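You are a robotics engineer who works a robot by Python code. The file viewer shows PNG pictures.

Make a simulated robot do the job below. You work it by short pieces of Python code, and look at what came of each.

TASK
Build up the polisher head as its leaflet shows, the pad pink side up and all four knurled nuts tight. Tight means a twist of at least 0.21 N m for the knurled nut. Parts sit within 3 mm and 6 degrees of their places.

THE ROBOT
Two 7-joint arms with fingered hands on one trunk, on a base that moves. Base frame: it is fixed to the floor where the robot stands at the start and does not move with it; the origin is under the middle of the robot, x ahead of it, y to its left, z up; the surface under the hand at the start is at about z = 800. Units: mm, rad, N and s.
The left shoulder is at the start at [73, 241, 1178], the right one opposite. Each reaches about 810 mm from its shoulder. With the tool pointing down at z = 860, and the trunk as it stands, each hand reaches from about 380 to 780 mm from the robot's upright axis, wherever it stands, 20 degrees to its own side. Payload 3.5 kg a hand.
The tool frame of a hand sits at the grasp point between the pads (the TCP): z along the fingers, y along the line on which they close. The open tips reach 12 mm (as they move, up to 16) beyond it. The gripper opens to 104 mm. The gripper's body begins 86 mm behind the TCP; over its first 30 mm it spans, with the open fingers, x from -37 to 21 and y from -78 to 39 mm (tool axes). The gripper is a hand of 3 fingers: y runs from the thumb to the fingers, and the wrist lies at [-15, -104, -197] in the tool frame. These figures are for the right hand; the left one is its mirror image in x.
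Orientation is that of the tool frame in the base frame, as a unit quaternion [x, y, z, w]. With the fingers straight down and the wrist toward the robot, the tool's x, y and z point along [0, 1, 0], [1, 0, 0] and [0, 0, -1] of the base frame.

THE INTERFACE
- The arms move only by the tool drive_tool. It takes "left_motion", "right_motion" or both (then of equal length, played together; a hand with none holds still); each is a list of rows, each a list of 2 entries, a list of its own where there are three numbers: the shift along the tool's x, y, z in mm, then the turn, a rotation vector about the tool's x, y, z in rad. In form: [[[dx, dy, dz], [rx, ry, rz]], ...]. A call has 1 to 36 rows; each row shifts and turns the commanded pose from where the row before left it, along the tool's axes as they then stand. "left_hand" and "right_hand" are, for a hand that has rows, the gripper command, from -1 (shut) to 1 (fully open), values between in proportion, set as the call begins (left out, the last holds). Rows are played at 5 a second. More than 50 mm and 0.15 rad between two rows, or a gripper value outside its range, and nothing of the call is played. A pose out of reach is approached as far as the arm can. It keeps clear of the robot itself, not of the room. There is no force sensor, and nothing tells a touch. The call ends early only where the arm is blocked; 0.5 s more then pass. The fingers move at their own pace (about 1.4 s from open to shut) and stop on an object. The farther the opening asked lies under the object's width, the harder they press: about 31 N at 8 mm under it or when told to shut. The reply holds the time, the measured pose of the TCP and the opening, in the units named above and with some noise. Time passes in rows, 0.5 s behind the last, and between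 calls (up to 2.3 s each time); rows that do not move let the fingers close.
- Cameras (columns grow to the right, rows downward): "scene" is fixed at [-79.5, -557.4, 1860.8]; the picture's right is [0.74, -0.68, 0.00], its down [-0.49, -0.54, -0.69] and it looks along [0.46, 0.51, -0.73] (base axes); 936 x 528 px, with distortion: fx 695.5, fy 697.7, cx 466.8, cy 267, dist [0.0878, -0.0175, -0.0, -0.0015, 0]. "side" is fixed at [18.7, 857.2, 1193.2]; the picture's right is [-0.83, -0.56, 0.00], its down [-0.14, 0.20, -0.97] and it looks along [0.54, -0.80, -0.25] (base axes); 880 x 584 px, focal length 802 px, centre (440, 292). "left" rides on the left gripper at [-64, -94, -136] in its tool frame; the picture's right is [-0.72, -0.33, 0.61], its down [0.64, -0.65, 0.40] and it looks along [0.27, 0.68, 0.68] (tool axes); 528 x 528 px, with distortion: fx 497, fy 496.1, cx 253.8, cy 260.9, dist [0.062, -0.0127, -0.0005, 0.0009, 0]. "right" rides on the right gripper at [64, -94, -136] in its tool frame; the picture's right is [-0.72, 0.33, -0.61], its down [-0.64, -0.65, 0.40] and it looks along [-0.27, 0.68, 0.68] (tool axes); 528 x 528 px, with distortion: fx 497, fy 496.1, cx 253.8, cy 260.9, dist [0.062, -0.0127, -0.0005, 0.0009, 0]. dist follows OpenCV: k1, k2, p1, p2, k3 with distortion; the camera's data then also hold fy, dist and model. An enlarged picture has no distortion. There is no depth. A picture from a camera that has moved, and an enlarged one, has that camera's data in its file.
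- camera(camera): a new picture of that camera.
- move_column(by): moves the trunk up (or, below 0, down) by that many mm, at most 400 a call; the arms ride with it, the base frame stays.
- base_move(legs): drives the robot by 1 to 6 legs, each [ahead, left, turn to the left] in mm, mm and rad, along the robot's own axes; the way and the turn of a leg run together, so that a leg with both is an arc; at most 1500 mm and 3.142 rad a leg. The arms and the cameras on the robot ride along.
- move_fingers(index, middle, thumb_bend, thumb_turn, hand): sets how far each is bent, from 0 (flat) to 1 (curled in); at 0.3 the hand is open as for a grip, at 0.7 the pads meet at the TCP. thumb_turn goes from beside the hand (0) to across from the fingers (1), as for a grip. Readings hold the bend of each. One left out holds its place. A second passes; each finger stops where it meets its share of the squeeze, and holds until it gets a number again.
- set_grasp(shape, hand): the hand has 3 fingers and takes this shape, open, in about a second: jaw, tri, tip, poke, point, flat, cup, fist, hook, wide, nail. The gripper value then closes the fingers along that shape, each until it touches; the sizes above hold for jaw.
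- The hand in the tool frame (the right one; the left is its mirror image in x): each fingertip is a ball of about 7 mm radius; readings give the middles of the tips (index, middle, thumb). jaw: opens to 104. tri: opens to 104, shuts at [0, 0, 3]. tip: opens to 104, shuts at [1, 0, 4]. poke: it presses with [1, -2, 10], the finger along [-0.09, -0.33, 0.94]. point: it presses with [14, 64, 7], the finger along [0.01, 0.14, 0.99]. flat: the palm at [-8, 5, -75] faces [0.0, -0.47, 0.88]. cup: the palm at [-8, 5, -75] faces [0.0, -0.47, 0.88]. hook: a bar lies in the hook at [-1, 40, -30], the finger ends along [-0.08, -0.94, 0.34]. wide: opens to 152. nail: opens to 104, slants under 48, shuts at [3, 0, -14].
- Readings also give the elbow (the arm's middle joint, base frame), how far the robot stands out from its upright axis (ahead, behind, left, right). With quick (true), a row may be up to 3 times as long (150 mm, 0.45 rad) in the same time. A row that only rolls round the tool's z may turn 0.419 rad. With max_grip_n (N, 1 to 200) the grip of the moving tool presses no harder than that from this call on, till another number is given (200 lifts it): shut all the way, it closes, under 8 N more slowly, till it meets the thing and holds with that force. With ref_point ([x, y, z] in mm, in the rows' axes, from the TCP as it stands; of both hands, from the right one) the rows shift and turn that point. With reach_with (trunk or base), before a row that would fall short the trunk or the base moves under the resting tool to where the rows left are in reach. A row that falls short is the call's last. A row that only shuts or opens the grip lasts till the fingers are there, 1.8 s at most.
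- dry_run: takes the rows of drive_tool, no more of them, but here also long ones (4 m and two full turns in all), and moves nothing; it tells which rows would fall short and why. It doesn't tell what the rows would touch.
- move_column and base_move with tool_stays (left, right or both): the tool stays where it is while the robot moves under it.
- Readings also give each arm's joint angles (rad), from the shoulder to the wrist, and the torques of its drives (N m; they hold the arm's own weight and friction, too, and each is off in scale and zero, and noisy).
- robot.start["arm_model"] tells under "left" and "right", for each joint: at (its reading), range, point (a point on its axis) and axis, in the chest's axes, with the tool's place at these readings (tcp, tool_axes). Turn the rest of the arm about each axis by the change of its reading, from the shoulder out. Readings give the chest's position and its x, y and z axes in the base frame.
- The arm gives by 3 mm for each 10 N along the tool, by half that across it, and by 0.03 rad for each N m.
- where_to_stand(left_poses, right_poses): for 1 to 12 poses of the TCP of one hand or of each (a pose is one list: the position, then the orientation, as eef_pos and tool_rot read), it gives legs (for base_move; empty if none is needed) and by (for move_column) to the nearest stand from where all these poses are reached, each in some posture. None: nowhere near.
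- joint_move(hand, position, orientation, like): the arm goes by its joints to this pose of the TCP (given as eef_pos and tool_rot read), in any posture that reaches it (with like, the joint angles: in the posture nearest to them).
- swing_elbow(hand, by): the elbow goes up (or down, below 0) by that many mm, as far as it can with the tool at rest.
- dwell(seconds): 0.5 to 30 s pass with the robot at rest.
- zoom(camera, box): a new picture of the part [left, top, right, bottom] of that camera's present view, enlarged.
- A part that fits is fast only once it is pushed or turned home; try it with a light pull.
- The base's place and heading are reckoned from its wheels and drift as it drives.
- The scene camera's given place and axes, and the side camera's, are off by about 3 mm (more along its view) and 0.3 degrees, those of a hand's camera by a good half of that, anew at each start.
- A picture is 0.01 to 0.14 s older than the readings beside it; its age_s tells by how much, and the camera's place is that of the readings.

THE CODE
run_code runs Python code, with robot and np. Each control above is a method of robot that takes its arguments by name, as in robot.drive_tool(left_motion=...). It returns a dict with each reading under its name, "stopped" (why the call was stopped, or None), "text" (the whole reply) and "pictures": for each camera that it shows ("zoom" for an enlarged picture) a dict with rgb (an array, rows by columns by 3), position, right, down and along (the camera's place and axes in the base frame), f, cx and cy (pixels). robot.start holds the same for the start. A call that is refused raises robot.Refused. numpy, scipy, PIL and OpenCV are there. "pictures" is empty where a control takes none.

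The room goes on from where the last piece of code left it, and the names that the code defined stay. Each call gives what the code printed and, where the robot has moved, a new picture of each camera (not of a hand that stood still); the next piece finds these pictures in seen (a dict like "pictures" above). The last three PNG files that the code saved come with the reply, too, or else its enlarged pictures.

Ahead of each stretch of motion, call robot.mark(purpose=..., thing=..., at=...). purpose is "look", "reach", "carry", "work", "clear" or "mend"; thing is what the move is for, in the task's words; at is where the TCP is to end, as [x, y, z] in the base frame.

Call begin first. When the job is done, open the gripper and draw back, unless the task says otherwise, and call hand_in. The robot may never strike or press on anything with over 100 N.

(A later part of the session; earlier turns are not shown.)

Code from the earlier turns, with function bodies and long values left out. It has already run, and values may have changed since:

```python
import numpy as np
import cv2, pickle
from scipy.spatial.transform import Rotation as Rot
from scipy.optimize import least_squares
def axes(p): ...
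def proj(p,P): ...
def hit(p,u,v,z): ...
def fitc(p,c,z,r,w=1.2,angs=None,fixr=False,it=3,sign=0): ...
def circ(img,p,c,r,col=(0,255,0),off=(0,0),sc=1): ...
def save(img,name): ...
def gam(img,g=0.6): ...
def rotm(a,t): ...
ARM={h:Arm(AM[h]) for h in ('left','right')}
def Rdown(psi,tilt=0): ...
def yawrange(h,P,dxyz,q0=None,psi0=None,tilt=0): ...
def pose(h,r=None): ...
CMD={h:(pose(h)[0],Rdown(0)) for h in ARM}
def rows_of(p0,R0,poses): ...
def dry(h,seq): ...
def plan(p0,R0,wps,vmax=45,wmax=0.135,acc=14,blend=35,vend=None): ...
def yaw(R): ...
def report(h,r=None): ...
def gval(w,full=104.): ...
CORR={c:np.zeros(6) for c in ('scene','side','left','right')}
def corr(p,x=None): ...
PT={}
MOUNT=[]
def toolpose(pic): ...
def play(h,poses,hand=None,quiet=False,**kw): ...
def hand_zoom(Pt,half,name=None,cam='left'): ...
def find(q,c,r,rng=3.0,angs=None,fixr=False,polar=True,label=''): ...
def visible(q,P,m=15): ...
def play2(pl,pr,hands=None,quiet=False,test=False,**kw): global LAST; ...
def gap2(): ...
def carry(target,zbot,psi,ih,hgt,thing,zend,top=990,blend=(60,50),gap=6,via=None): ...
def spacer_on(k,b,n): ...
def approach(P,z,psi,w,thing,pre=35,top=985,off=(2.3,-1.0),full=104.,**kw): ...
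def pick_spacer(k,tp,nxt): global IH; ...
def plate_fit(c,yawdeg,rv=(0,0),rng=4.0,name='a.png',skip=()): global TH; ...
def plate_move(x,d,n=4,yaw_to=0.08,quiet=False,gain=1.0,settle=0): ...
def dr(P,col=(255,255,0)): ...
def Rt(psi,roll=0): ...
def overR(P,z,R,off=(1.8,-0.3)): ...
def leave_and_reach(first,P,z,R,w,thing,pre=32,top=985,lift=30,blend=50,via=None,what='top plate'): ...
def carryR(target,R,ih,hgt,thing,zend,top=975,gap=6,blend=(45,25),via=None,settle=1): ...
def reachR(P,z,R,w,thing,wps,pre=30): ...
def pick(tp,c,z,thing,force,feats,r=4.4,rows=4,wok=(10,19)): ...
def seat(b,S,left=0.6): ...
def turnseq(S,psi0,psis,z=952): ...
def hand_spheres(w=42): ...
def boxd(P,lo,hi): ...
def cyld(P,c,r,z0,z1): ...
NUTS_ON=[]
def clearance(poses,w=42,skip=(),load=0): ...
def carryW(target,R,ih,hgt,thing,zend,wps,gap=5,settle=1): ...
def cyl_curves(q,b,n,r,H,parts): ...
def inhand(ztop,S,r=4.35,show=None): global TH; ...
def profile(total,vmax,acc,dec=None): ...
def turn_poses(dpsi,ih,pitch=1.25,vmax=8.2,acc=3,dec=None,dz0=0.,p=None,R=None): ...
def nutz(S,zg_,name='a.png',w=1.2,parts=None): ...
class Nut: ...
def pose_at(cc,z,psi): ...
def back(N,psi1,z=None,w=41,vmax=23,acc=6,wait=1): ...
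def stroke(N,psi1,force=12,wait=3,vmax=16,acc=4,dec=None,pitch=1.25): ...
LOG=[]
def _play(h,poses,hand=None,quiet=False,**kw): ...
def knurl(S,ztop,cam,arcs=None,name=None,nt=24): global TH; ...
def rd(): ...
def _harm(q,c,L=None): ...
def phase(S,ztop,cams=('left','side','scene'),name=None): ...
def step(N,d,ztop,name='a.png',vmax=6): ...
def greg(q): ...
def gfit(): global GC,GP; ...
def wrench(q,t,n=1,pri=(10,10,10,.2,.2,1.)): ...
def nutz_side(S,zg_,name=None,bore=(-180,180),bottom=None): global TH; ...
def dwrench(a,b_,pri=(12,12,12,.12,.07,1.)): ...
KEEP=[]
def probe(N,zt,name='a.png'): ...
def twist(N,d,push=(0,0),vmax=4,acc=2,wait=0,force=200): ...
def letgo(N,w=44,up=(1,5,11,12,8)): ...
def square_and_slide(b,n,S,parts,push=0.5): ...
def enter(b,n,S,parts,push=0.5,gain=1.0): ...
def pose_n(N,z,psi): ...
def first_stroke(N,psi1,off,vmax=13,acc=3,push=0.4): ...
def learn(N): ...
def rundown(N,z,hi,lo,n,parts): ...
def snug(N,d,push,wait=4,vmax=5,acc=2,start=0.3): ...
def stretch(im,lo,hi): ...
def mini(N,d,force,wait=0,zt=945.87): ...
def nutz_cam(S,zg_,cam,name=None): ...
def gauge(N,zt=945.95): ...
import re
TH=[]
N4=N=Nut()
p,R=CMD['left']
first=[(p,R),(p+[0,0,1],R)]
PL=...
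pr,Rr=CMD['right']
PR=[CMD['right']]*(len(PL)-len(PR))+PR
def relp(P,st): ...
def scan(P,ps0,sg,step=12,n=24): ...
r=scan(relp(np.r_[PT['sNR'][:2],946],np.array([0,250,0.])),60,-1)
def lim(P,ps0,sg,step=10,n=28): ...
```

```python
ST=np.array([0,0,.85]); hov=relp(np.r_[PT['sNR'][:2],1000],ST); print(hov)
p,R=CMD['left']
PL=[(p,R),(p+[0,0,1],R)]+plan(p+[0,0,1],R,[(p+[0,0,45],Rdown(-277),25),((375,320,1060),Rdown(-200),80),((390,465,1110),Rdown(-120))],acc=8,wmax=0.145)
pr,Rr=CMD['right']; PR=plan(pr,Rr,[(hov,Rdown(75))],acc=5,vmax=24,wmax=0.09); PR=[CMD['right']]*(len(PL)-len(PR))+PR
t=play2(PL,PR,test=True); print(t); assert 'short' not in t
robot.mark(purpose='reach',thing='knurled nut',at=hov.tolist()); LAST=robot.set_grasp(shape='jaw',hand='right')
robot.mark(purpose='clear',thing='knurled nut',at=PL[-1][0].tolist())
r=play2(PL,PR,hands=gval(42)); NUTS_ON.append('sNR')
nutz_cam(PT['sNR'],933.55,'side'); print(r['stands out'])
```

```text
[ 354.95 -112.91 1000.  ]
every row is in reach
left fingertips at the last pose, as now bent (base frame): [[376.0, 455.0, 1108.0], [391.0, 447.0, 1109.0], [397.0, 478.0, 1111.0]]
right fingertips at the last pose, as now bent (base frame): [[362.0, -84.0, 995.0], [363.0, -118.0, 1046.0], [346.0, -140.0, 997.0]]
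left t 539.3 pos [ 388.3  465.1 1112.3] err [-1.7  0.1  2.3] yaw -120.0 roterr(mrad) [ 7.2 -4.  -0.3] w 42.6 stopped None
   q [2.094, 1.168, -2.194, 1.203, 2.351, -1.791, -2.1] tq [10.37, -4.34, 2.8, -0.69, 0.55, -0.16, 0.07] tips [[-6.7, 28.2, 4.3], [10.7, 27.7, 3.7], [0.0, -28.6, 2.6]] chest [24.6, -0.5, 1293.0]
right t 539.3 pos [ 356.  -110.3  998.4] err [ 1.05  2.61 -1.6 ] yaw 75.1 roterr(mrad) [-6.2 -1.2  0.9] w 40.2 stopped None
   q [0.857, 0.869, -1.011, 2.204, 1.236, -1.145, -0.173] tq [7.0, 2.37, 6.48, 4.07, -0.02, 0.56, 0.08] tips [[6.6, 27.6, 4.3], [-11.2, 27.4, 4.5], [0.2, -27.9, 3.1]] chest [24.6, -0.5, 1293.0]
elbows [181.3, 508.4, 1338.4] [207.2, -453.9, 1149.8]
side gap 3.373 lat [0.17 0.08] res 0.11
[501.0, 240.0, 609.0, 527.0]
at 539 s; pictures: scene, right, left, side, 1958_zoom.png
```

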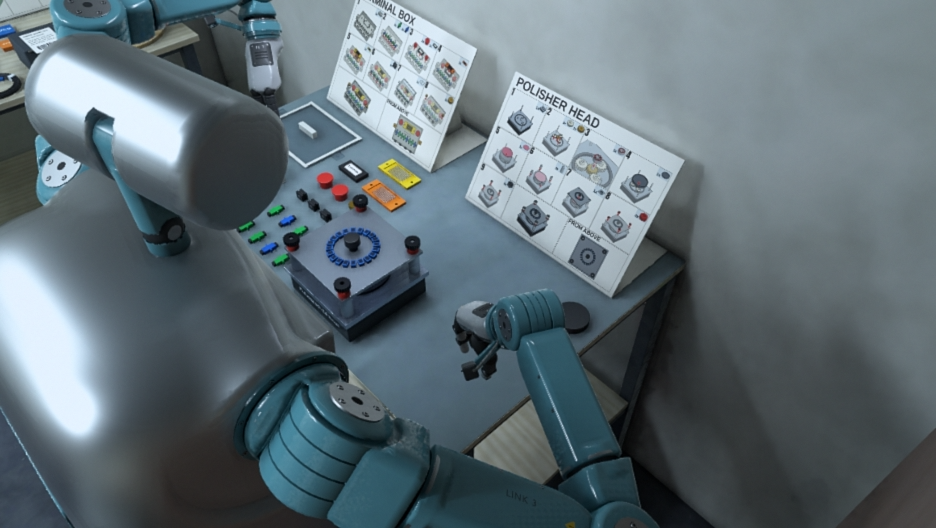

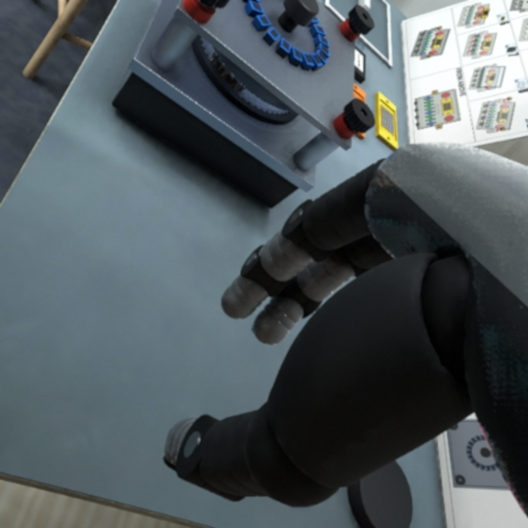

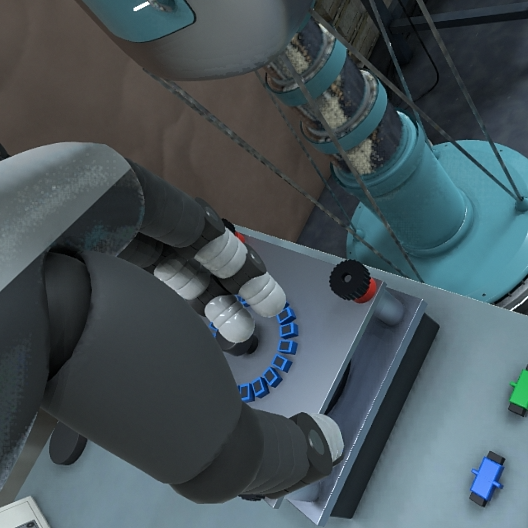

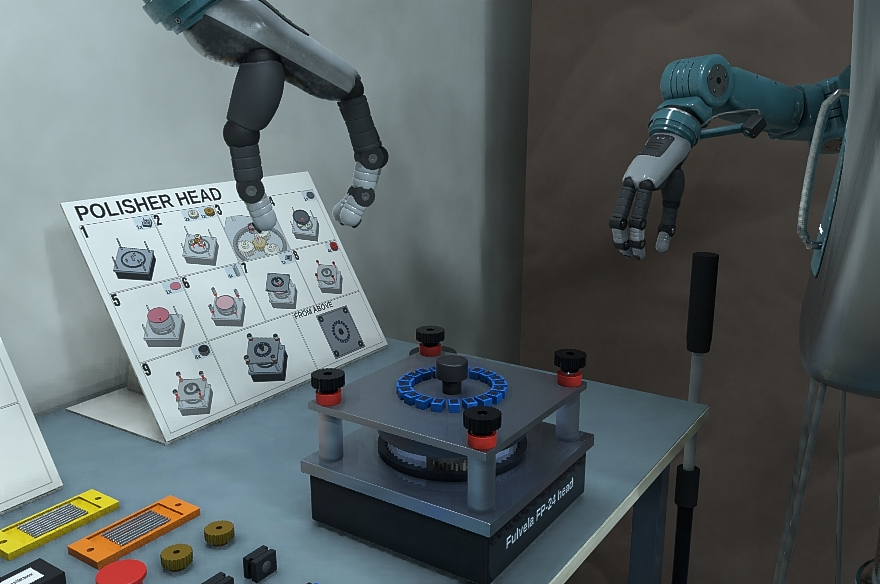

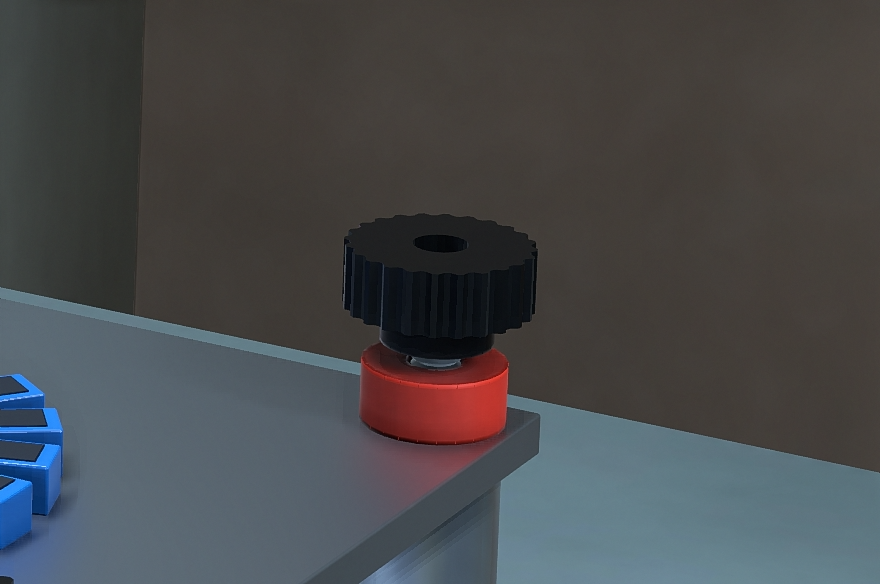

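```python
NT={'sFR':946.0,'sFL':946.0,'sNL':946.13,'sNR':949.57}
def ntop(s): return np.r_[PT[s][:2]+[.08,.04],NT[s]]
OBS=[]
def sight(names,tag,T=None,rng=4.0,show='a.png'):
    """T: world->reckoned map"""
    global TH; TH=[]; T=T or (lambda P:P); out={}
    for s in names:
        W,r_={'knob':(np.array([399.5,272.3,950.5]),15.)}.get(s) or (ntop(s),4.35); c=T(W)
        q=corr(hand_zoom(c,24,None,'right'))
        if not visible(q,c[None],10)[0]: print(s,'out'); continue
        cc,rr,res=find(q,c.copy(),r_,rng,None,fixr=True,label=s); out[s]=cc
        OBS.append(dict(tag=tag,pic={k:v for k,v in q['raw'].items() if k!='rgb'},uv=proj(q,cc),W=W,s=s,res=res)); print(s,(cc-c).round(2),round(res,2))
    if TH: save(np.hstack([cv2.resize(t,(240,240)) for t in TH]),show)
    return out
_=sight(['sFR','sFL'],0); _=sight(['sFR','sFL'],0)
pr_=dict(seen['right']); pr_['cam']='right'; print('stool leg',hit(pr_,28,77,0))
```

```text
sFR [-5.24 -5.17  0.  ] 0.09
sFL [-5.64 -6.63  0.  ] 0.16
sFR [-5.24 -5.16  0.  ] 0.08
sFL [-5.66 -6.67  0.  ] 0.18
stool leg [148.57 959.98   0.  ]
at 539 s; pictures: a.png
```

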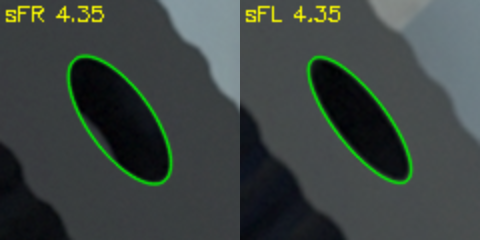

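```python
pre={k:v for k,v in LAST.items() if k not in('pictures','text')}; print(pre['robot x, y, heading'])
robot.mark(purpose='reach',thing='knurled nut',at=[319.1,192.2,1000.]); r=robot.base_move(legs=[[0,0,0.85]]); LAST=r
print(r['text'][:1500])
```

```text
[-0.9, 0.7, 0.003]
clock: 541.8
left_eef_pos: [-98.4, 598.0, 1112.8]
left_tool_rot: [0.986, 0.168, 0.0, -0.004]
left_gripper_width: 42.6
left_shape: jaw
left_bend: [0.54, 0.54, 0.54, 1.0]
left_fingertips: [[-6.7, 28.2, 4.3], [10.7, 27.7, 3.7], [0.0, -28.6, 2.6]]
left_joint angles: [2.096, 1.168, -2.192, 1.204, 2.351, -1.789, -2.1]
left_joint torques: [9.88, -4.56, 2.71, -1.14, 0.67, -0.28, 0.07]
left_elbow: [-273.9, 467.3, 1338.1]
right_eef_pos: [314.7, 197.3, 999.8]
right_tool_rot: [-0.296, 0.955, -0.003, 0.001]
right_gripper_width: 40.2
right_shape: jaw
right_bend: [0.54, 0.54, 0.55, 1.0]
right_fingertips: [[6.6, 27.6, 4.3], [-11.2, 27.4, 4.5], [0.2, -27.9, 3.1]]
right_joint angles: [0.857, 0.871, -1.011, 2.204, 1.237, -1.145, -0.173]
right_joint torques: [6.93, 2.26, 6.86, 4.57, 0.06, 0.65, 0.01]
right_elbow: [476.7, -141.8, 1151.3]
trunk travel left (down, up): [-387.0, 367.0]
robot x, y, heading: [-1.4, 4.4, 0.862]
stands out: [501.0, 240.0, 609.0, 527.0]
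chest position: [17.0, 18.8, 1291.8]
chest axes: [[0.6496, 0.7572, -0.0686], [-0.759, 0.6511, -0.0003], [0.0444, 0.0523, 0.9976]]
at 542 s; pictures: scene, right, left, side
```

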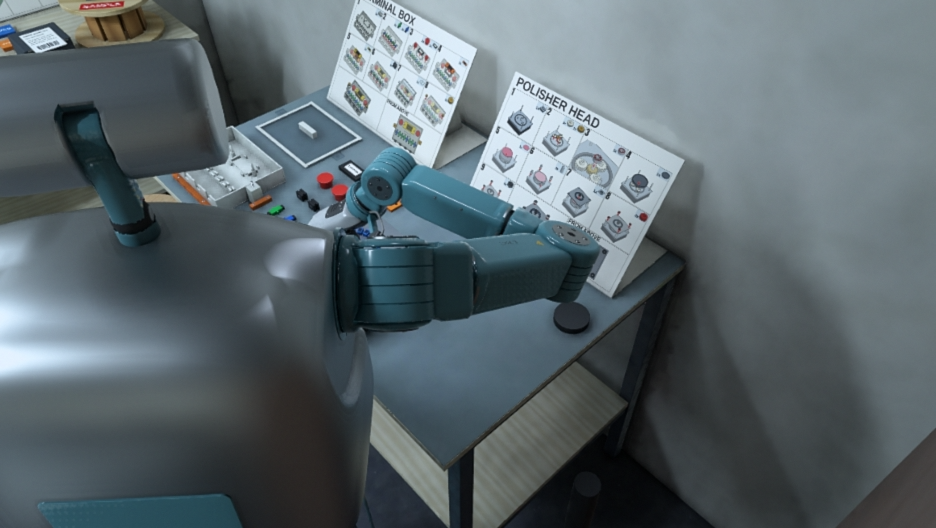

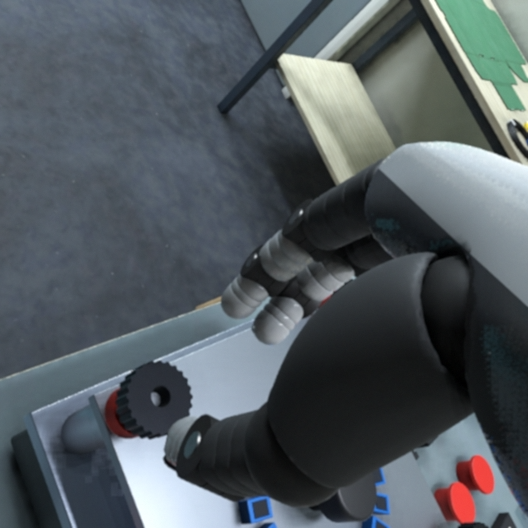

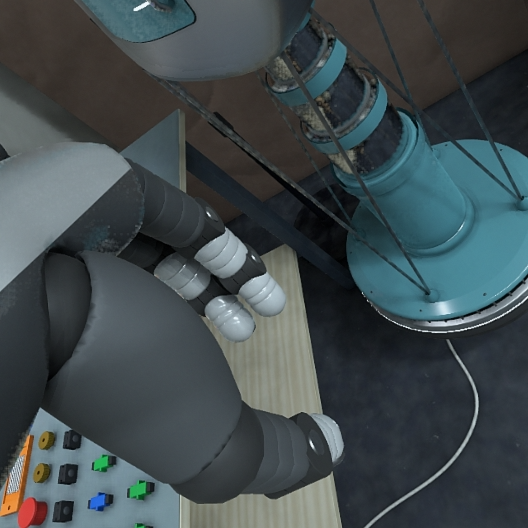

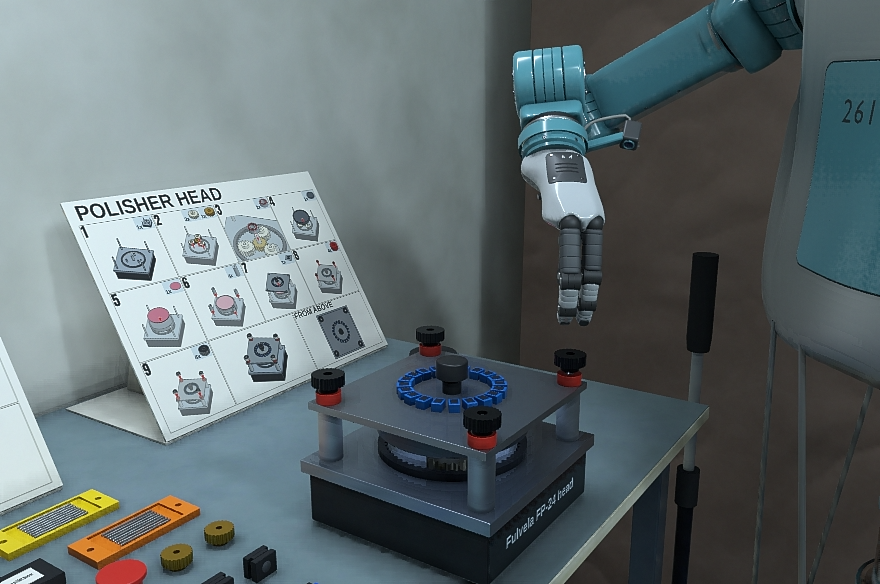

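```python
a0=np.array(pre['robot x, y, heading']); a1=np.array(r['robot x, y, heading']); Rb=rotm(np.array([0,0,1.]),a1[2]-a0[2])
for h_ in ('left','right'):
    p,R=CMD[h_]; CMD[h_]=(Rb@(p-np.r_[a0[:2],0])+np.r_[a1[:2],0],Rb@R); report(h_)
_=sight(['sNR'],1,rng=8); _=sight(['sNR'],1,rng=8)
_=hand_zoom(np.r_[PT['sNR'][:2],985],50,'b.png','side')
```

```text
left t 541.8 pos [ -98.4  598.  1112.8] err [-0.77 -5.66  2.8 ] yaw -70.7 roterr(mrad) [7.9 1.3 2.1] w 42.6 stopped None
   q [2.096, 1.168, -2.192, 1.204, 2.351, -1.789, -2.1] tq [9.88, -4.56, 2.71, -1.14, 0.67, -0.28, 0.07] tips [[-6.7, 28.2, 4.3], [10.7, 27.7, 3.7], [0.0, -28.6, 2.6]] chest [17.0, 18.8, 1291.8]
right t 541.8 pos [314.7 197.3 999.8] err [-2.36 -2.34 -0.2 ] yaw 124.4 roterr(mrad) [-5.1 -3.7  3.9] w 40.2 stopped None
   q [0.857, 0.871, -1.011, 2.204, 1.237, -1.145, -0.173] tq [6.93, 2.26, 6.86, 4.57, 0.06, 0.65, 0.01] tips [[6.6, 27.6, 4.3], [-11.2, 27.4, 4.5], [0.2, -27.9, 3.1]] chest [17.0, 18.8, 1291.8]
sNR [-2.05  2.04  0.  ] 0.07
sNR [-2.06  2.04  0.  ] 0.07
at 542 s; pictures: a.png, b.png
```

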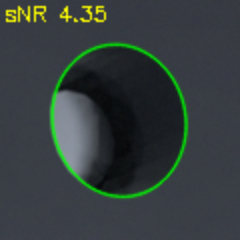

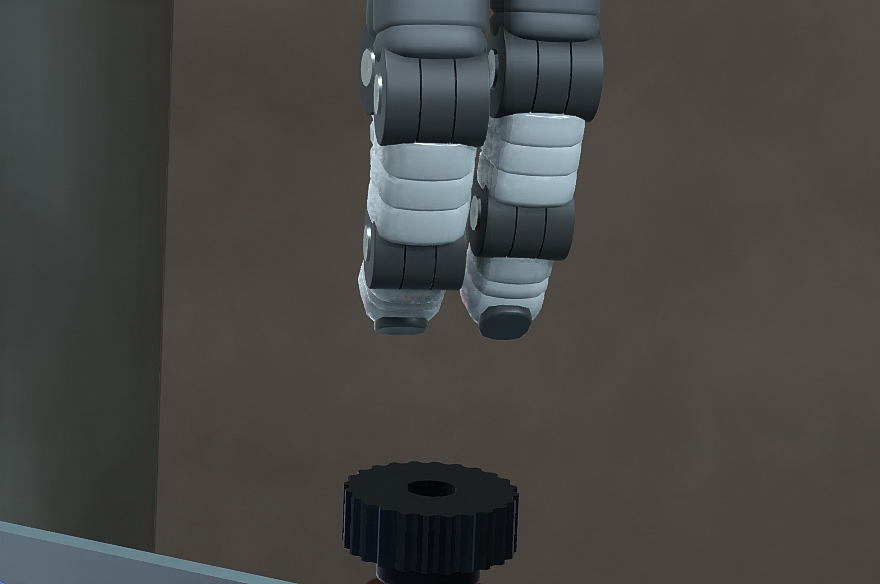

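```python
CMD['right']=(np.array([316.7,195.0,1000.]),CMD['right'][1]); p,R=CMD['right']; y0=yaw(R); print(y0)
Sr=PT['sNR'][:2]+[-1.5,1.5]; HI=308.
A=profile(HI-y0,22,6); tgt=np.r_[Sr,974]; P=[]
for k,x in enumerate(A):
    t=x/A[-1]; P.append((p+(np.r_[Sr,p[2]-14]-p)*t,Rdown(y0+x)))
print(len(P),np.diff([a[0][2] for a in P]).round(1))
d=dry('right',P+[(np.r_[Sr,947],Rdown(HI))]+[(np.r_[Sr,947],Rdown(HI-x)) for x in profile(322,20,10)])['text']; print(d); assert 'short' not in d
robot.mark(purpose='reach',thing='knurled nut',at=[*Sr,947.5]); play('right',P)
_=sight(['sNR'],2,rng=8); _=sight(['sNR'],2,rng=8)
```

```text
124.21707460173774
12 [-0.8 -1.2 -1.5 -1.5 -1.5 -1.5 -1.5 -1.5 -1.2 -0.8 -0.4]
every row is in reach
right fingertips at the last pose, as now bent (base frame): [[346.0, 195.0, 942.0], [342.0, 178.0, 942.0], [290.0, 202.0, 943.0]]
right t 544.6 pos [318.2 194.2 985.7] err [ 0.61  0.55 -0.3 ] yaw -52.1 roterr(mrad) [-3.1 -3.2 -1.4] w 40.2 stopped None
   q [1.676, 0.168, -1.974, 1.791, 1.672, -1.808, -2.902] tq [9.41, 0.48, 5.92, 0.88, -0.16, -0.46, -0.02] tips [[6.6, 27.6, 4.3], [-11.2, 27.4, 4.5], [0.2, -27.9, 3.1]] chest [17.4, 18.6, 1292.0]
sNR [1.45 1.43 0.  ] 0.3
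sNR [1.5  1.34 0.  ] 0.29
at 545 s; pictures: scene, right, side, a.png
```

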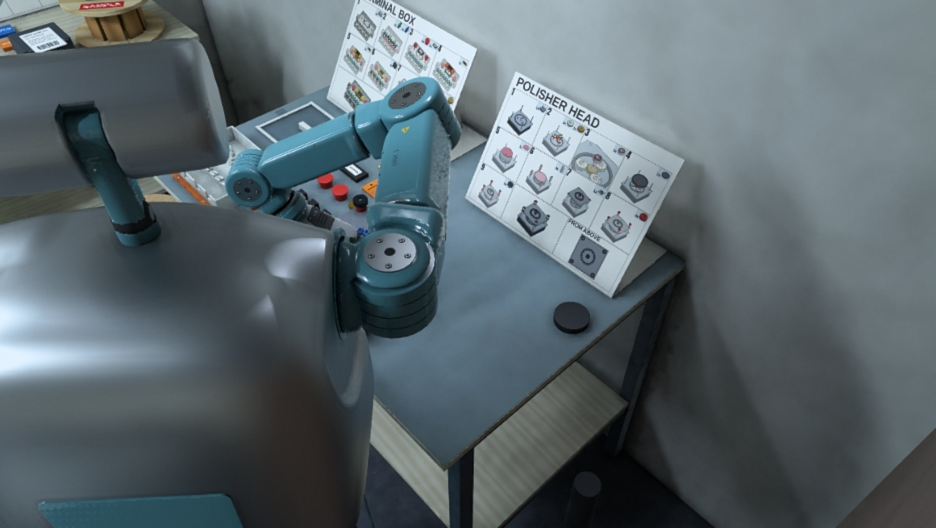

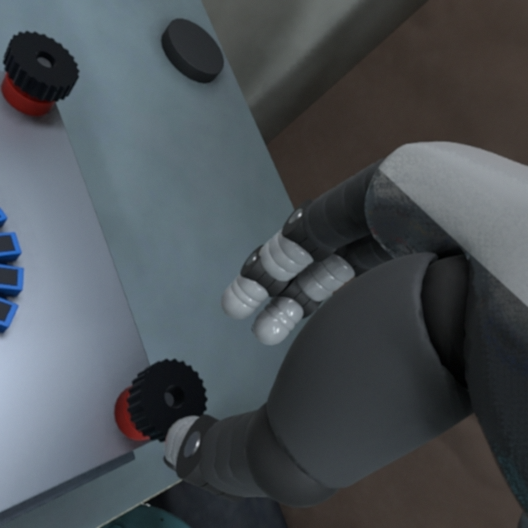

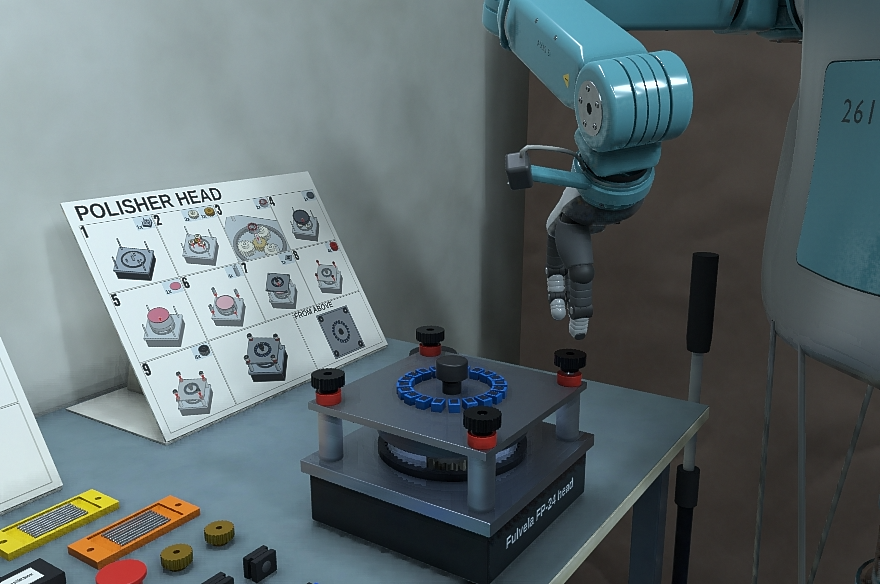

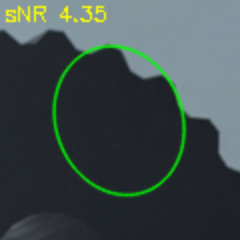

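```python
OBS[:]=[o for o in OBS if o['tag']!=2]
_=sight(['sNR','sFR'],2,rng=4,T=lambda P:P+[-1.5,1.5,0]); _=sight(['sNR','sFR'],2,rng=4,T=lambda P:P+[-1.5,1.5,0])
```

```text
sNR [ 0.65 -1.83  0.  ] 0.27
sFR [-2.93 -0.81  0.  ] 0.2
sNR [4.83 2.16 0.  ] 0.24
sFR [-0.3  0.1  0. ] 0.26
at 545 s; pictures: a.png
```

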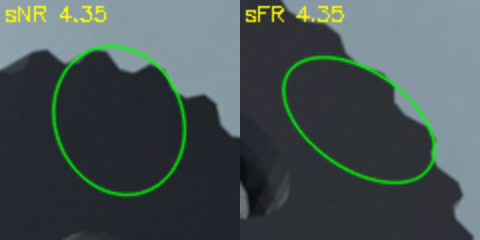

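```python
OBS[:]=[o for o in OBS if o['tag']!=2]
ims=[]
for s in ('sNR','sFR'):
    q=corr(hand_zoom(ntop(s),30,None,'right')); img=gam(q['rgb'],.7).copy(); circ(img,q,ntop(s),4.35); circ(img,q,ntop(s),14.5); ims.append(img)
save(np.hstack(ims),'a.png')
p,R=pose('right'); print(R.T@(q['position']-p),axes(q)@R)
```

```text
[  62.98  -97.07 -134.79] [[-0.72  0.33 -0.61]
 [-0.64 -0.65  0.41]
 [-0.27  0.68  0.68]]
at 545 s; pictures: a.png
```

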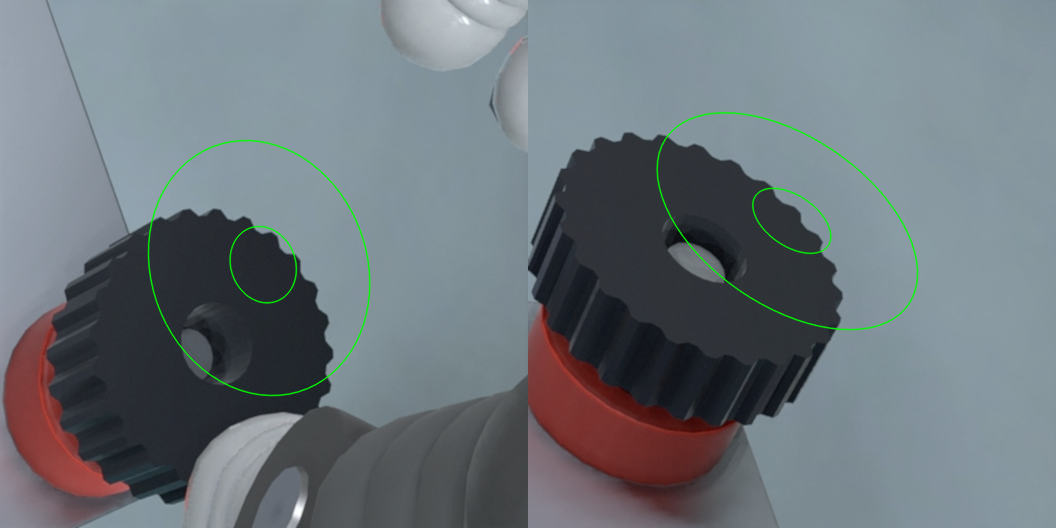

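```python
OBS[:]=[o for o in OBS if o['tag']!=2]
def sight2(s,tag,guess,rng=3.0):
    q=corr(hand_zoom(guess,26,None,'right')); cc,rr,res=find(q,np.array(guess,float),4.35,rng,None,fixr=True,label=s)
    OBS.append(dict(tag=tag,pic={k:v for k,v in q['raw'].items() if k!='rgb'},uv=proj(q,cc),W=ntop(s),s=s,res=res)); print(s,(cc-ntop(s)).round(2),round(res,2),q['position']); return cc
TH=[]
q=corr(hand_zoom(ntop('sNR'),30,None,'right')); g1=hit(q,219,343,NT['sNR'])
q=corr(hand_zoom(ntop('sFR'),30,None,'right')); g2=hit(q,705-528,248,NT['sFR'])
for k in range(2): sight2('sNR',2,g1); sight2('sFR',2,g2)
save(np.hstack([cv2.resize(t,(200,200)) for t in TH]),'a.png')
for o in OBS: print(o['tag'],o['s'],np.array(o['pic']['position']).round(1))
for r_ in LOG[-2:]: print(r_['robot x, y, heading'],r_['chest position'],r_['right_eef_pos'])
```

```text
sNR [-6.37  9.14  0.  ] 0.06 [ 307.8  309.9 1120.1]
sFR [-9.78 14.41  0.  ] 0.25 [ 307.8  309.9 1120.1]
sNR [-6.37  9.13  0.  ] 0.05 [ 307.8  309.9 1120.1]
sFR [-10.03  14.05   0.  ] 0.32 [ 307.8  309.9 1120.1]
0 sFR [ 267.3 -185.9 1133.7]
0 sFL [ 267.3 -185.9 1133.7]
0 sFR [ 267.3 -185.9 1133.7]
0 sFL [ 267.3 -185.9 1133.7]
1 sNR [ 315.1   83.3 1135.5]
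1 sNR [ 315.1   83.3 1135.5]
2 sNR [ 307.8  309.9 1120.1]
2 sFR [ 307.8  309.9 1120.1]
2 sNR [ 307.8  309.9 1120.1]
2 sFR [ 307.8  309.9 1120.1]
[-0.9, 0.7, 0.003] [24.1, 0.5, 1289.1] [468.0, -379.2, 1134.2]
[-1.4, 4.4, 0.86] [17.4, 18.6, 1292.0] [318.2, 194.2, 985.7]
at 545 s; pictures: a.png
```

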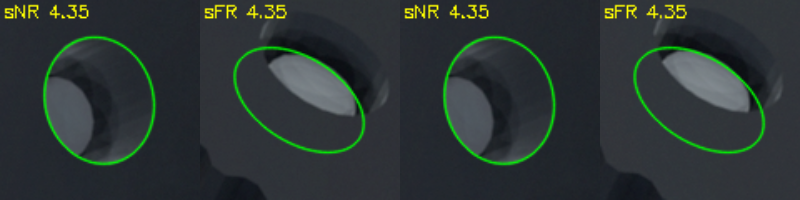

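```python
OBS[:]=[o for o in OBS if not(o['tag']==2 and o['s']=='sFR')]
TH=[]
for k in range(2): sight2('sFR',2,g2,rng=0.7)
save(np.hstack([cv2.resize(t,(200,200)) for t in TH]),'a.png')
rr_=robot.camera(camera='right'); print([k for k in rr_ if k!='pictures'],rr_.get('right_eef_pos'),rr_['pictures']['right']['position'])
def w2r(P,B): return rotm(np.array([0,0,1.]),B[2])@np.array(P,float)+[B[0],B[1],0]
def solveR():
    tags=sorted({o['tag'] for o in OBS})
    def f(x):
        r=[x[:3]/.003,x[3:6]/[1.8,1.8,3],x[6:9]/[2,2,.03],x[9:]/np.tile([.5,.5,.6],len(tags))]
        for o in OBS:
            q=corr(dict(o['pic'],rgb=None),x[:6]); k=tags.index(o['tag']); P=(o['W'] if o['tag']==0 else w2r(o['W'],x[6:9]))+x[9+3*k:12+3*k]
            dist=np.linalg.norm(P-q['position']); r.append((proj(q,P)-o['uv'])*dist/q['f']/(0.15+0.0008*dist))
        return np.concatenate(r)
    s=least_squares(f,np.zeros(9+3*len(tags))); C=np.linalg.inv(s.jac.T@s.jac)
    print('cam rot mrad',(s.x[:3]*1e3).round(1),'t',s.x[3:6].round(2),'base',s.x[6:8].round(2),round(s.x[8],4),'cost',round(s.cost,1),'views',s.x[9:].round(1))
    for n_ in NT: print(n_,(w2r(ntop(n_),s.x[6:9])-ntop(n_)).round(2),end=' ')
    print(); return s.x[:6],s.x[6:9]
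xc,BE=solveR()
```

```text
sFR [-6.13 11.65  0.  ] 0.05 [ 307.8  309.9 1120.1]
sFR [-6.14 11.64  0.  ] 0.06 [ 307.8  309.9 1120.1]
['stopped', 'text', 'taken'] None [ 307.8  309.9 1120.1]
cam rot mrad [ 1.3 -4.3 -2.4] t [ 1.09 -2.29  2.99] base [-1.65  1.67] 0.0122 cost 5.8 views [-0.6  0.2 -0.3  0.3  0.1  0.1 -0.4 -0.   0.1]
sFR [-4.04  7.51  0.  ] sFL [-5.99  7.49  0.  ] sNL [-5.98  5.54  0.  ] sNR [-4.02  5.55  0.  ]
at 545 s; pictures: a.png
```

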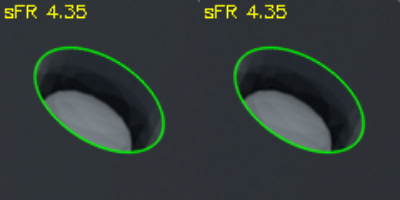

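```python
CORR['right']=xc
tm=np.mean([m[0] for m in MOUNT],0); Mm=Rot.from_matrix([m[1] for m in MOUNT]).mean().as_matrix(); print(tm,Mm.round(4))
Sx=np.diag([-1.,1,1]); tR=Sx@tm; MR=np.diag([-1.,1,1])@Mm@Sx; print(MR.round(3),np.linalg.det(MR))
def toolposeR(pic):
    pic=pic.get('raw',pic); R=axes(pic).T@MR; return np.array(pic['position'])-R@tR,R
def tool_ortho(cam,z=2,half=45,s=6):
    full=dict(robot.camera(camera=cam)['pictures'][cam]); full['cam']=cam; tp,R=(toolpose if cam=='left' else toolposeR)(full)
    q=corr(hand_zoom(tp,45,None,cam)); n=2*half*s; xs=-half+(np.arange(n)+.5)/s; X,Y=np.meshgrid(xs,xs[::-1])
    if cam=='left': X=-X
    Pw=tp+np.stack([X.ravel(),Y.ravel(),np.full(X.size,z)],1)@R.T; uv=proj(q,Pw)-.5
    return cv2.remap(q['rgb'],uv[:,0].reshape(n,n).astype('f4'),uv[:,1].reshape(n,n).astype('f4'),cv2.INTER_CUBIC),tp,R
nm=len(MOUNT); a,_,_=tool_ortho('left'); del MOUNT[nm:]; b_,tpR,RR=tool_ortho('right'); print(tpR,Rot.from_matrix(RR@pose('right')[1].T).as_rotvec()*1e3)
ea=cv2.Canny(gam(a,.6),40,90); o=gam(b_,.6).copy(); o[ea>0]=(0,255,0); save(np.hstack([gam(a,.6),o]),'a.png')
cp,cr=np.array(LAST['chest position']),np.array(LAST['chest axes']).T; pf,Rf=ARM['right'].fk(np.array(LAST['right_joint angles'])); print('fk',cp+cr@pf,Rot.from_matrix(cr@Rf@pose('right')[1].T).as_rotvec()*1e3)
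```

```text
[ -63.89  -94.21 -135.94] [[-0.72 -0.33  0.61]
 [ 0.64 -0.65  0.4 ]
 [ 0.27  0.68  0.68]]
[[-0.72  0.33 -0.61]
 [-0.64 -0.65  0.4 ]
 [-0.27  0.68  0.68]] 0.9999999999999992
[316.34 196.02 984.47] [ 0.74 -1.72  3.32]
fk [319.25 195.57 985.14] [ 0.56 -0.92  2.84]
at 545 s; pictures: a.png
```

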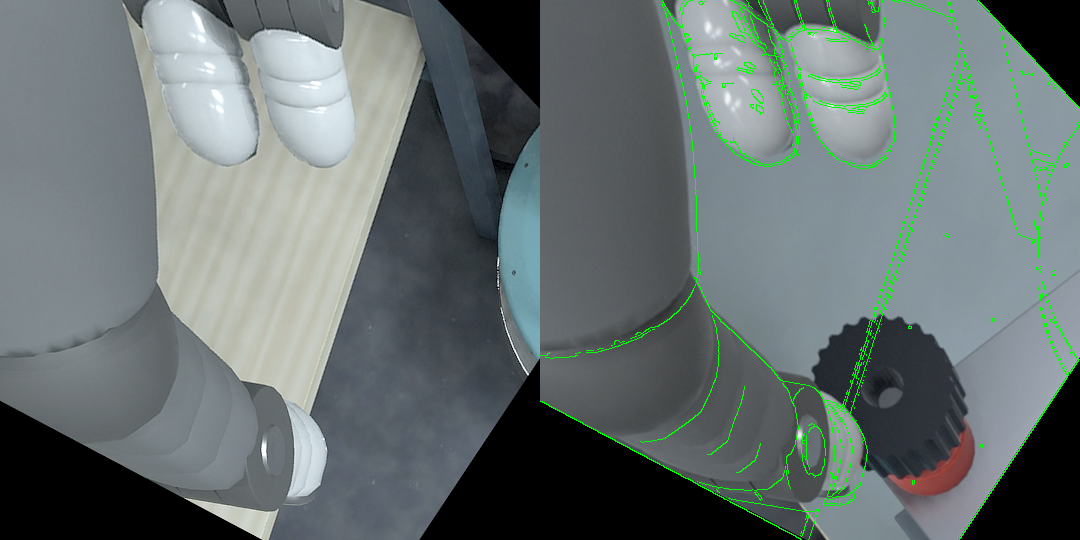

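```python
CMD['right']=(CMD['right'][0]+[-1.5,2.2,-0.9],CMD['right'][1])
def mkR(s,psi):
    N=Nut(); N.name=s; N.S=PT[s]; N.Sr=w2r(ntop(s),BE)[:2]; N.psi=psi; N.off=np.array([-0.8,0.]); N.err={psi:np.zeros(3)}; N.turned=0; return N
def pose_r(N,z,psi):
    ps=sorted(N.err); e=np.array([np.interp(psi,ps,[N.err[k][i] for k in ps]) for i in range(3)])
    R=Rdown(psi); return (np.r_[N.Sr,z]-R@np.r_[N.off,0]-e,R)
def playR(P,purpose,hand=None,**kw):
    d=dry('right',P)['text']
    if 'short' in d: print(d); raise RuntimeError('short')
    robot.mark(purpose=purpose,thing='knurled nut',at=(P[-1][0]-(w2r(P[-1][0],BE)-P[-1][0])).tolist()); r=play('right',P,hand,**kw); assert r['stopped'] is None; return r
def seeR(N,ztop,name=None,rng=2.0):
    """nut in the right hand's frame, by its camera"""
    global TH; TH=[]; c=np.r_[N.Sr,ztop]; raw=hand_zoom(c,34,None,'right'); q=corr(raw); tp,R=toolposeR(raw)
    best=None
    for dx in np.arange(-rng,rng+.1,1.0):
        for dy in np.arange(-rng,rng+.1,1.0):
            cc,rr,res=fitc(q,c+[dx,dy,0],ztop,4.35,w=0.9,fixr=True,it=2)
            if best is None or res<best[1]: best=(cc,res)
    cc,res=best; ih=R.T@(cc-tp); print('nut seen at',(cc-c)[:2].round(2),'res',round(res,2),'in hand',ih.round(2),'tcp err',(tp-CMD['right'][0]).round(2))
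    if name: img=gam(q['rgb'],.6).copy(); circ(img,q,cc,4.35); save(img,name)
    return ih,tp-CMD['right'][0],cc-c
RFREE=[]
R4=N=mkR('sNR',308.); ztop=949.57; N.z=ztop-2.4
p,R=CMD['right']; q,_=pose_r(N,N.z,N.psi); print(q-p)
playR(plan(p,R,[(q+[0,0,20],R,8),(q,R)],acc=9,vend=5),'reach'); RFREE.append(LOG[-1])
ih,e,dn=seeR(N,ztop,'a.png')
```

```text
[ -0.31   2.39 -37.93]
right t 545.8 pos [318.6 198.1 948. ] err [ 2.83 -0.13  0.83] yaw -51.9 roterr(mrad) [-3.1 -3.2  1.2] w 40.2 stopped None
   q [1.597, 0.141, -2.018, 1.723, 1.6, -1.765, -2.916] tq [9.38, 0.38, 6.15, 1.33, -0.09, -0.45, 0.07] tips [[6.6, 27.6, 4.3], [-11.2, 27.4, 4.5], [0.2, -27.9, 3.1]] chest [17.4, 18.7, 1291.9]
nut seen at [0.32 0.42] res 0.06 in hand [-1.18 -1.44 -4.19] tcp err [ 1.52 -0.49 -1.78]
at 546 s; pictures: scene, right, side, a.png
```

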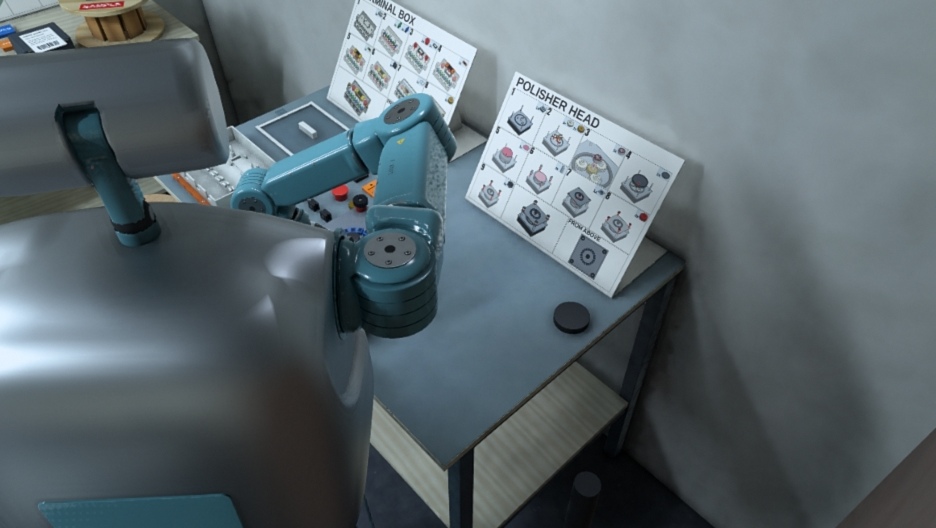

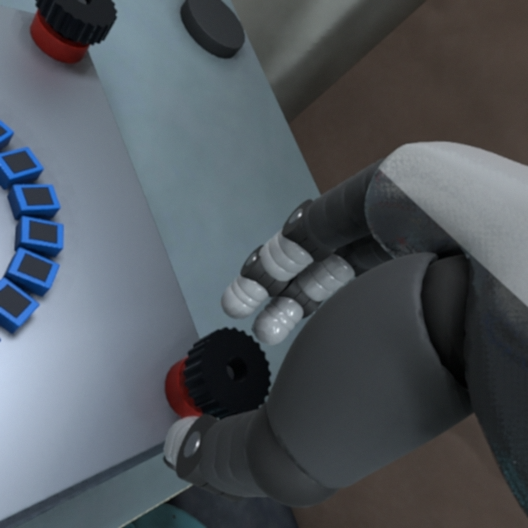

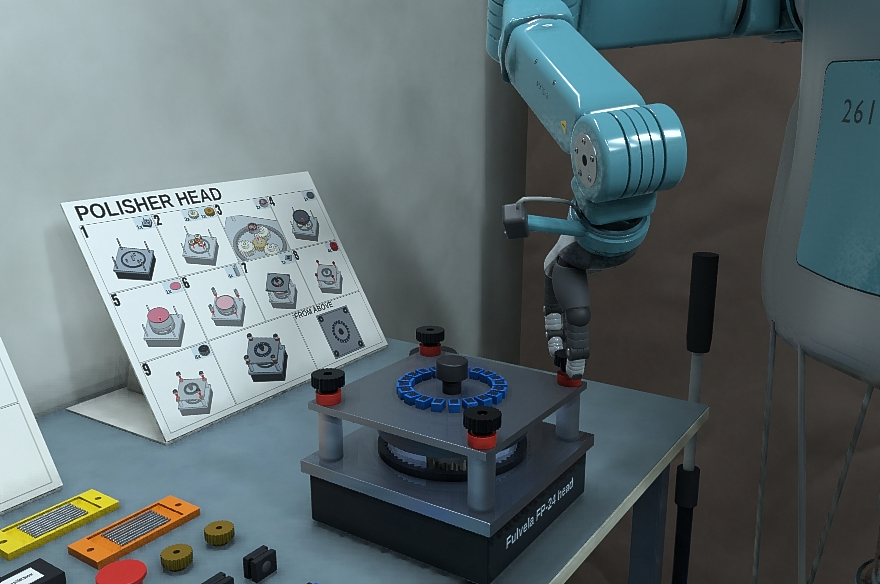

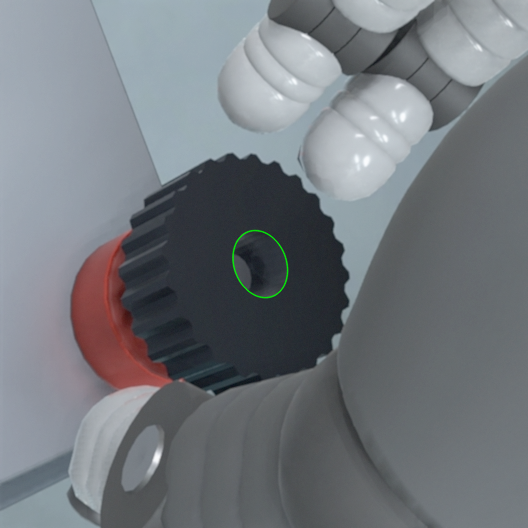

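```python
pp=LAST['pictures']['right']; print(toolposeR(pp)[0],pose('right')[0],pp.get('age_s'))
z_=hand_zoom(np.r_[N.Sr,949],30,None,'right'); print(toolposeR(z_)[0])
def r2w(P): return rotm(np.array([0,0,1.]),-BE[2])@(np.array(P,float)-[BE[0],BE[1],0])
def side_tips(S,tp,R,tipsl,name=None,q=None):
    q=q or corr(hand_zoom(np.r_[S[:2],945],26,None,'side')); img=gam(q['rgb'],.7).copy()
    for t in tipsl:
        c=tp+R@np.array(t); uv=proj(q,c); rad=7*q['f']/((c-q['position'])@axes(q)[2]); cv2.circle(img,tuple(np.round(uv).astype(int)),int(rad),(0,255,0),1,cv2.LINE_AA)
    return img
im1=side_tips(N.S,r2w(toolposeR(z_)[0]),toolposeR(z_)[1],LAST['right_fingertips'])
print([(k['psi'],k['r']['left_gripper_width']) for k in KEEP])
k=KEEP[0]; im2=side_tips(PT['sFR'],*pose('left',k['r']),k['r']['left_fingertips'],q=corr(k['side']))
save(np.vstack([im1,im2]),'a.png')
```

```text
Traceback (most recent call last):
  File "code208", line 1, in <module>
    pp=LAST['pictures']['right']; print(toolposeR(pp)[0],pose('right')[0],pp.get('age_s'))
       ~~~~~~~~~~~~~~~~^^^^^^^^^
KeyError: 'right'
at 546 s; pictures: none, as the robot has not moved
```

```python
pp=seen['right']; print(toolposeR(pp)[0],pose('right')[0],pp.get('age_s'),LAST['pictures'].keys())
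z_=hand_zoom(np.r_[N.Sr,949],30,None,'right'); print(toolposeR(z_)[0])
def r2w(P): return rotm(np.array([0,0,1.]),-BE[2])@(np.array(P,float)-[BE[0],BE[1],0])
def side_tips(S,tp,R,tipsl,name=None,q=None):
    q=q or corr(hand_zoom(np.r_[S[:2],945],26,None,'side')); img=gam(q['rgb'],.7).copy()
    for t in tipsl:
        c=tp+R@np.array(t); uv=proj(q,c); rad=7*q['f']/((c-q['position'])@axes(q)[2]); cv2.circle(img,tuple(np.round(uv).astype(int)),int(rad),(0,255,0),1,cv2.LINE_AA)
    return img
im1=side_tips(N.S,r2w(toolposeR(z_)[0]),toolposeR(z_)[1],LAST['right_fingertips'])
print([(k['psi'],k['r']['left_gripper_width']) for k in KEEP])
k=KEEP[0]; im2=side_tips(PT['sFR'],*pose('left',k['r']),k['r']['left_fingertips'],q=corr(k['side']))
save(np.vstack([im1,im2]),'a.png')
```

```text
[317.29 197.74 945.39] [318.6 198.1 948. ] 0.023 dict_keys([])
[317.29 197.74 945.39]
[(12, 18.1), (0, 17.3), (-12, 16.6), (3, 18.2), (-10, 7.1), (5, 18.3), (-5, 13.6), (4, 16.2), (24, 20.7), (18, 20.1), (12, 19.9), (6, 15.5)]
at 546 s; pictures: a.png
```

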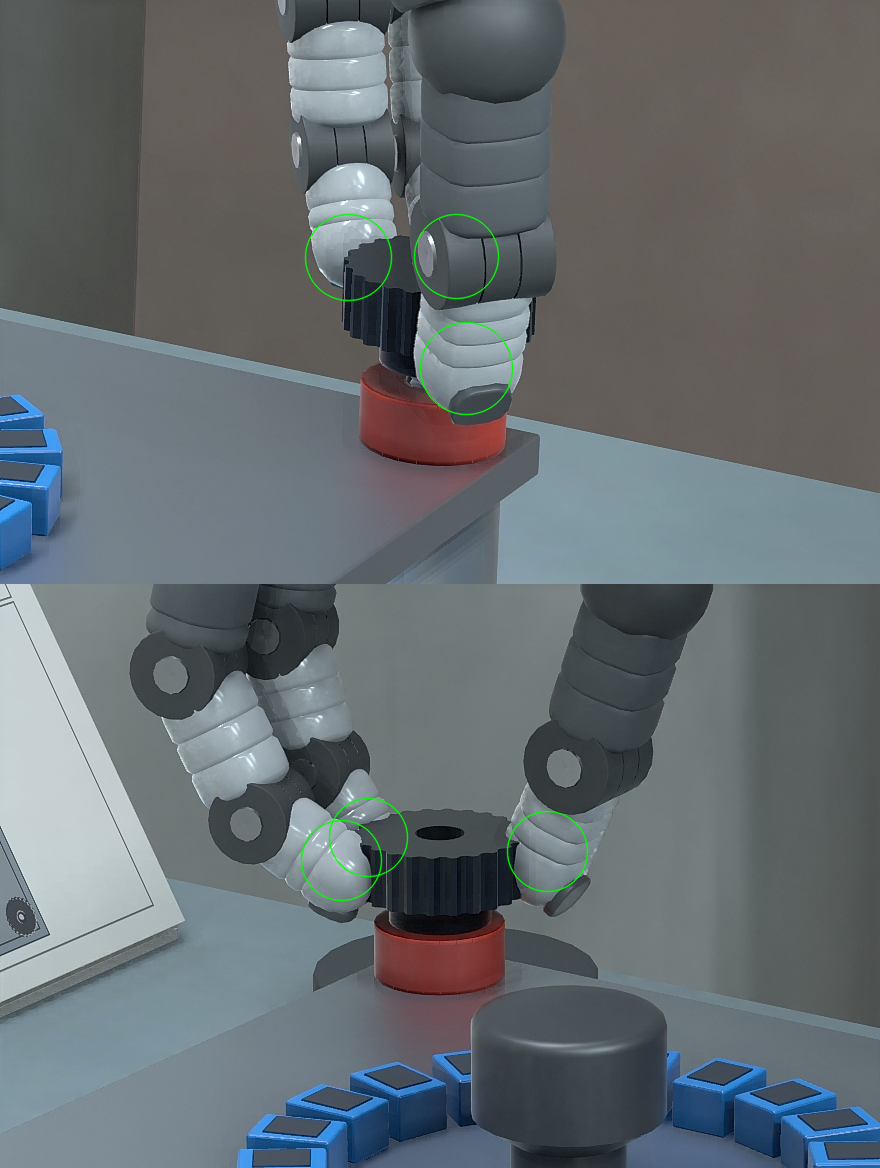

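```python
def strokeR(N,psi1,force=10,wait=3,vmax=16,acc=4,dec=None,pitch=1.25,quiet=False):
    P=[pose_r(N,N.z,N.psi)]*wait+[pose_r(N,N.z+pitch*x/360,N.psi+x) for x in profile(psi1-N.psi,vmax,acc,dec)]
    playR(P,'work',hand=-1,max_grip_n=force,quiet=quiet); N.z+=pitch*(psi1-N.psi)/360; N.turned+=N.psi-psi1; N.psi=psi1
def backR(N,psi1,z=None,w=41,vmax=23,acc=6,wait=1):
    z=N.z if z is None else z; p0,R0=CMD['right']; a=pose_r(N,z,N.psi)
    P=[(p0,R0)]*(wait-1)+[(p0+(a[0]-p0)*.3,a[1])]+[pose_r(N,z,N.psi+x) for x in profile(psi1-N.psi,vmax,acc)]
    playR(P,'work',hand=gval(w)); N.psi=psi1; N.z=z; RFREE.append(LOG[-1])
N.err={308.:np.array([1.0,.6,0]),124.:np.array([0.,0,.3])}
strokeR(N,-14.)
ztop-=1.25*322/360; print('expected gap',ztop-946.2); nutz_cam(N.S,ztop-16,'side','b.png'); ih,e,dn=seeR(N,ztop,'a.png')
```

```text
right t 551.8 pos [317.8 198.3 945. ] err [ 2.46 -0.22 -0.75] yaw -13.8 roterr(mrad) [ 2.1 -6.   3.4] w 20.1 stopped None
   q [1.382, 0.271, -1.845, 2.0, 1.037, -2.005, 2.885] tq [7.85, -0.5, 5.68, 3.72, 0.32, 0.2, 0.01] tips [[5.8, 16.2, 4.0], [-10.6, 15.1, 4.0], [-0.1, -19.7, 1.9]] chest [17.5, 18.8, 1291.5]
expected gap 2.2519444444444616
side gap 2.334 lat [0.16 0.07] res 0.09
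nut seen at [ 0.24 -1.18] res 0.06 in hand [-0.6  -0.27 -3.07] tcp err [ 0.47 -1.44 -0.37]
at 552 s; pictures: scene, right, side, b.png, a.png
```

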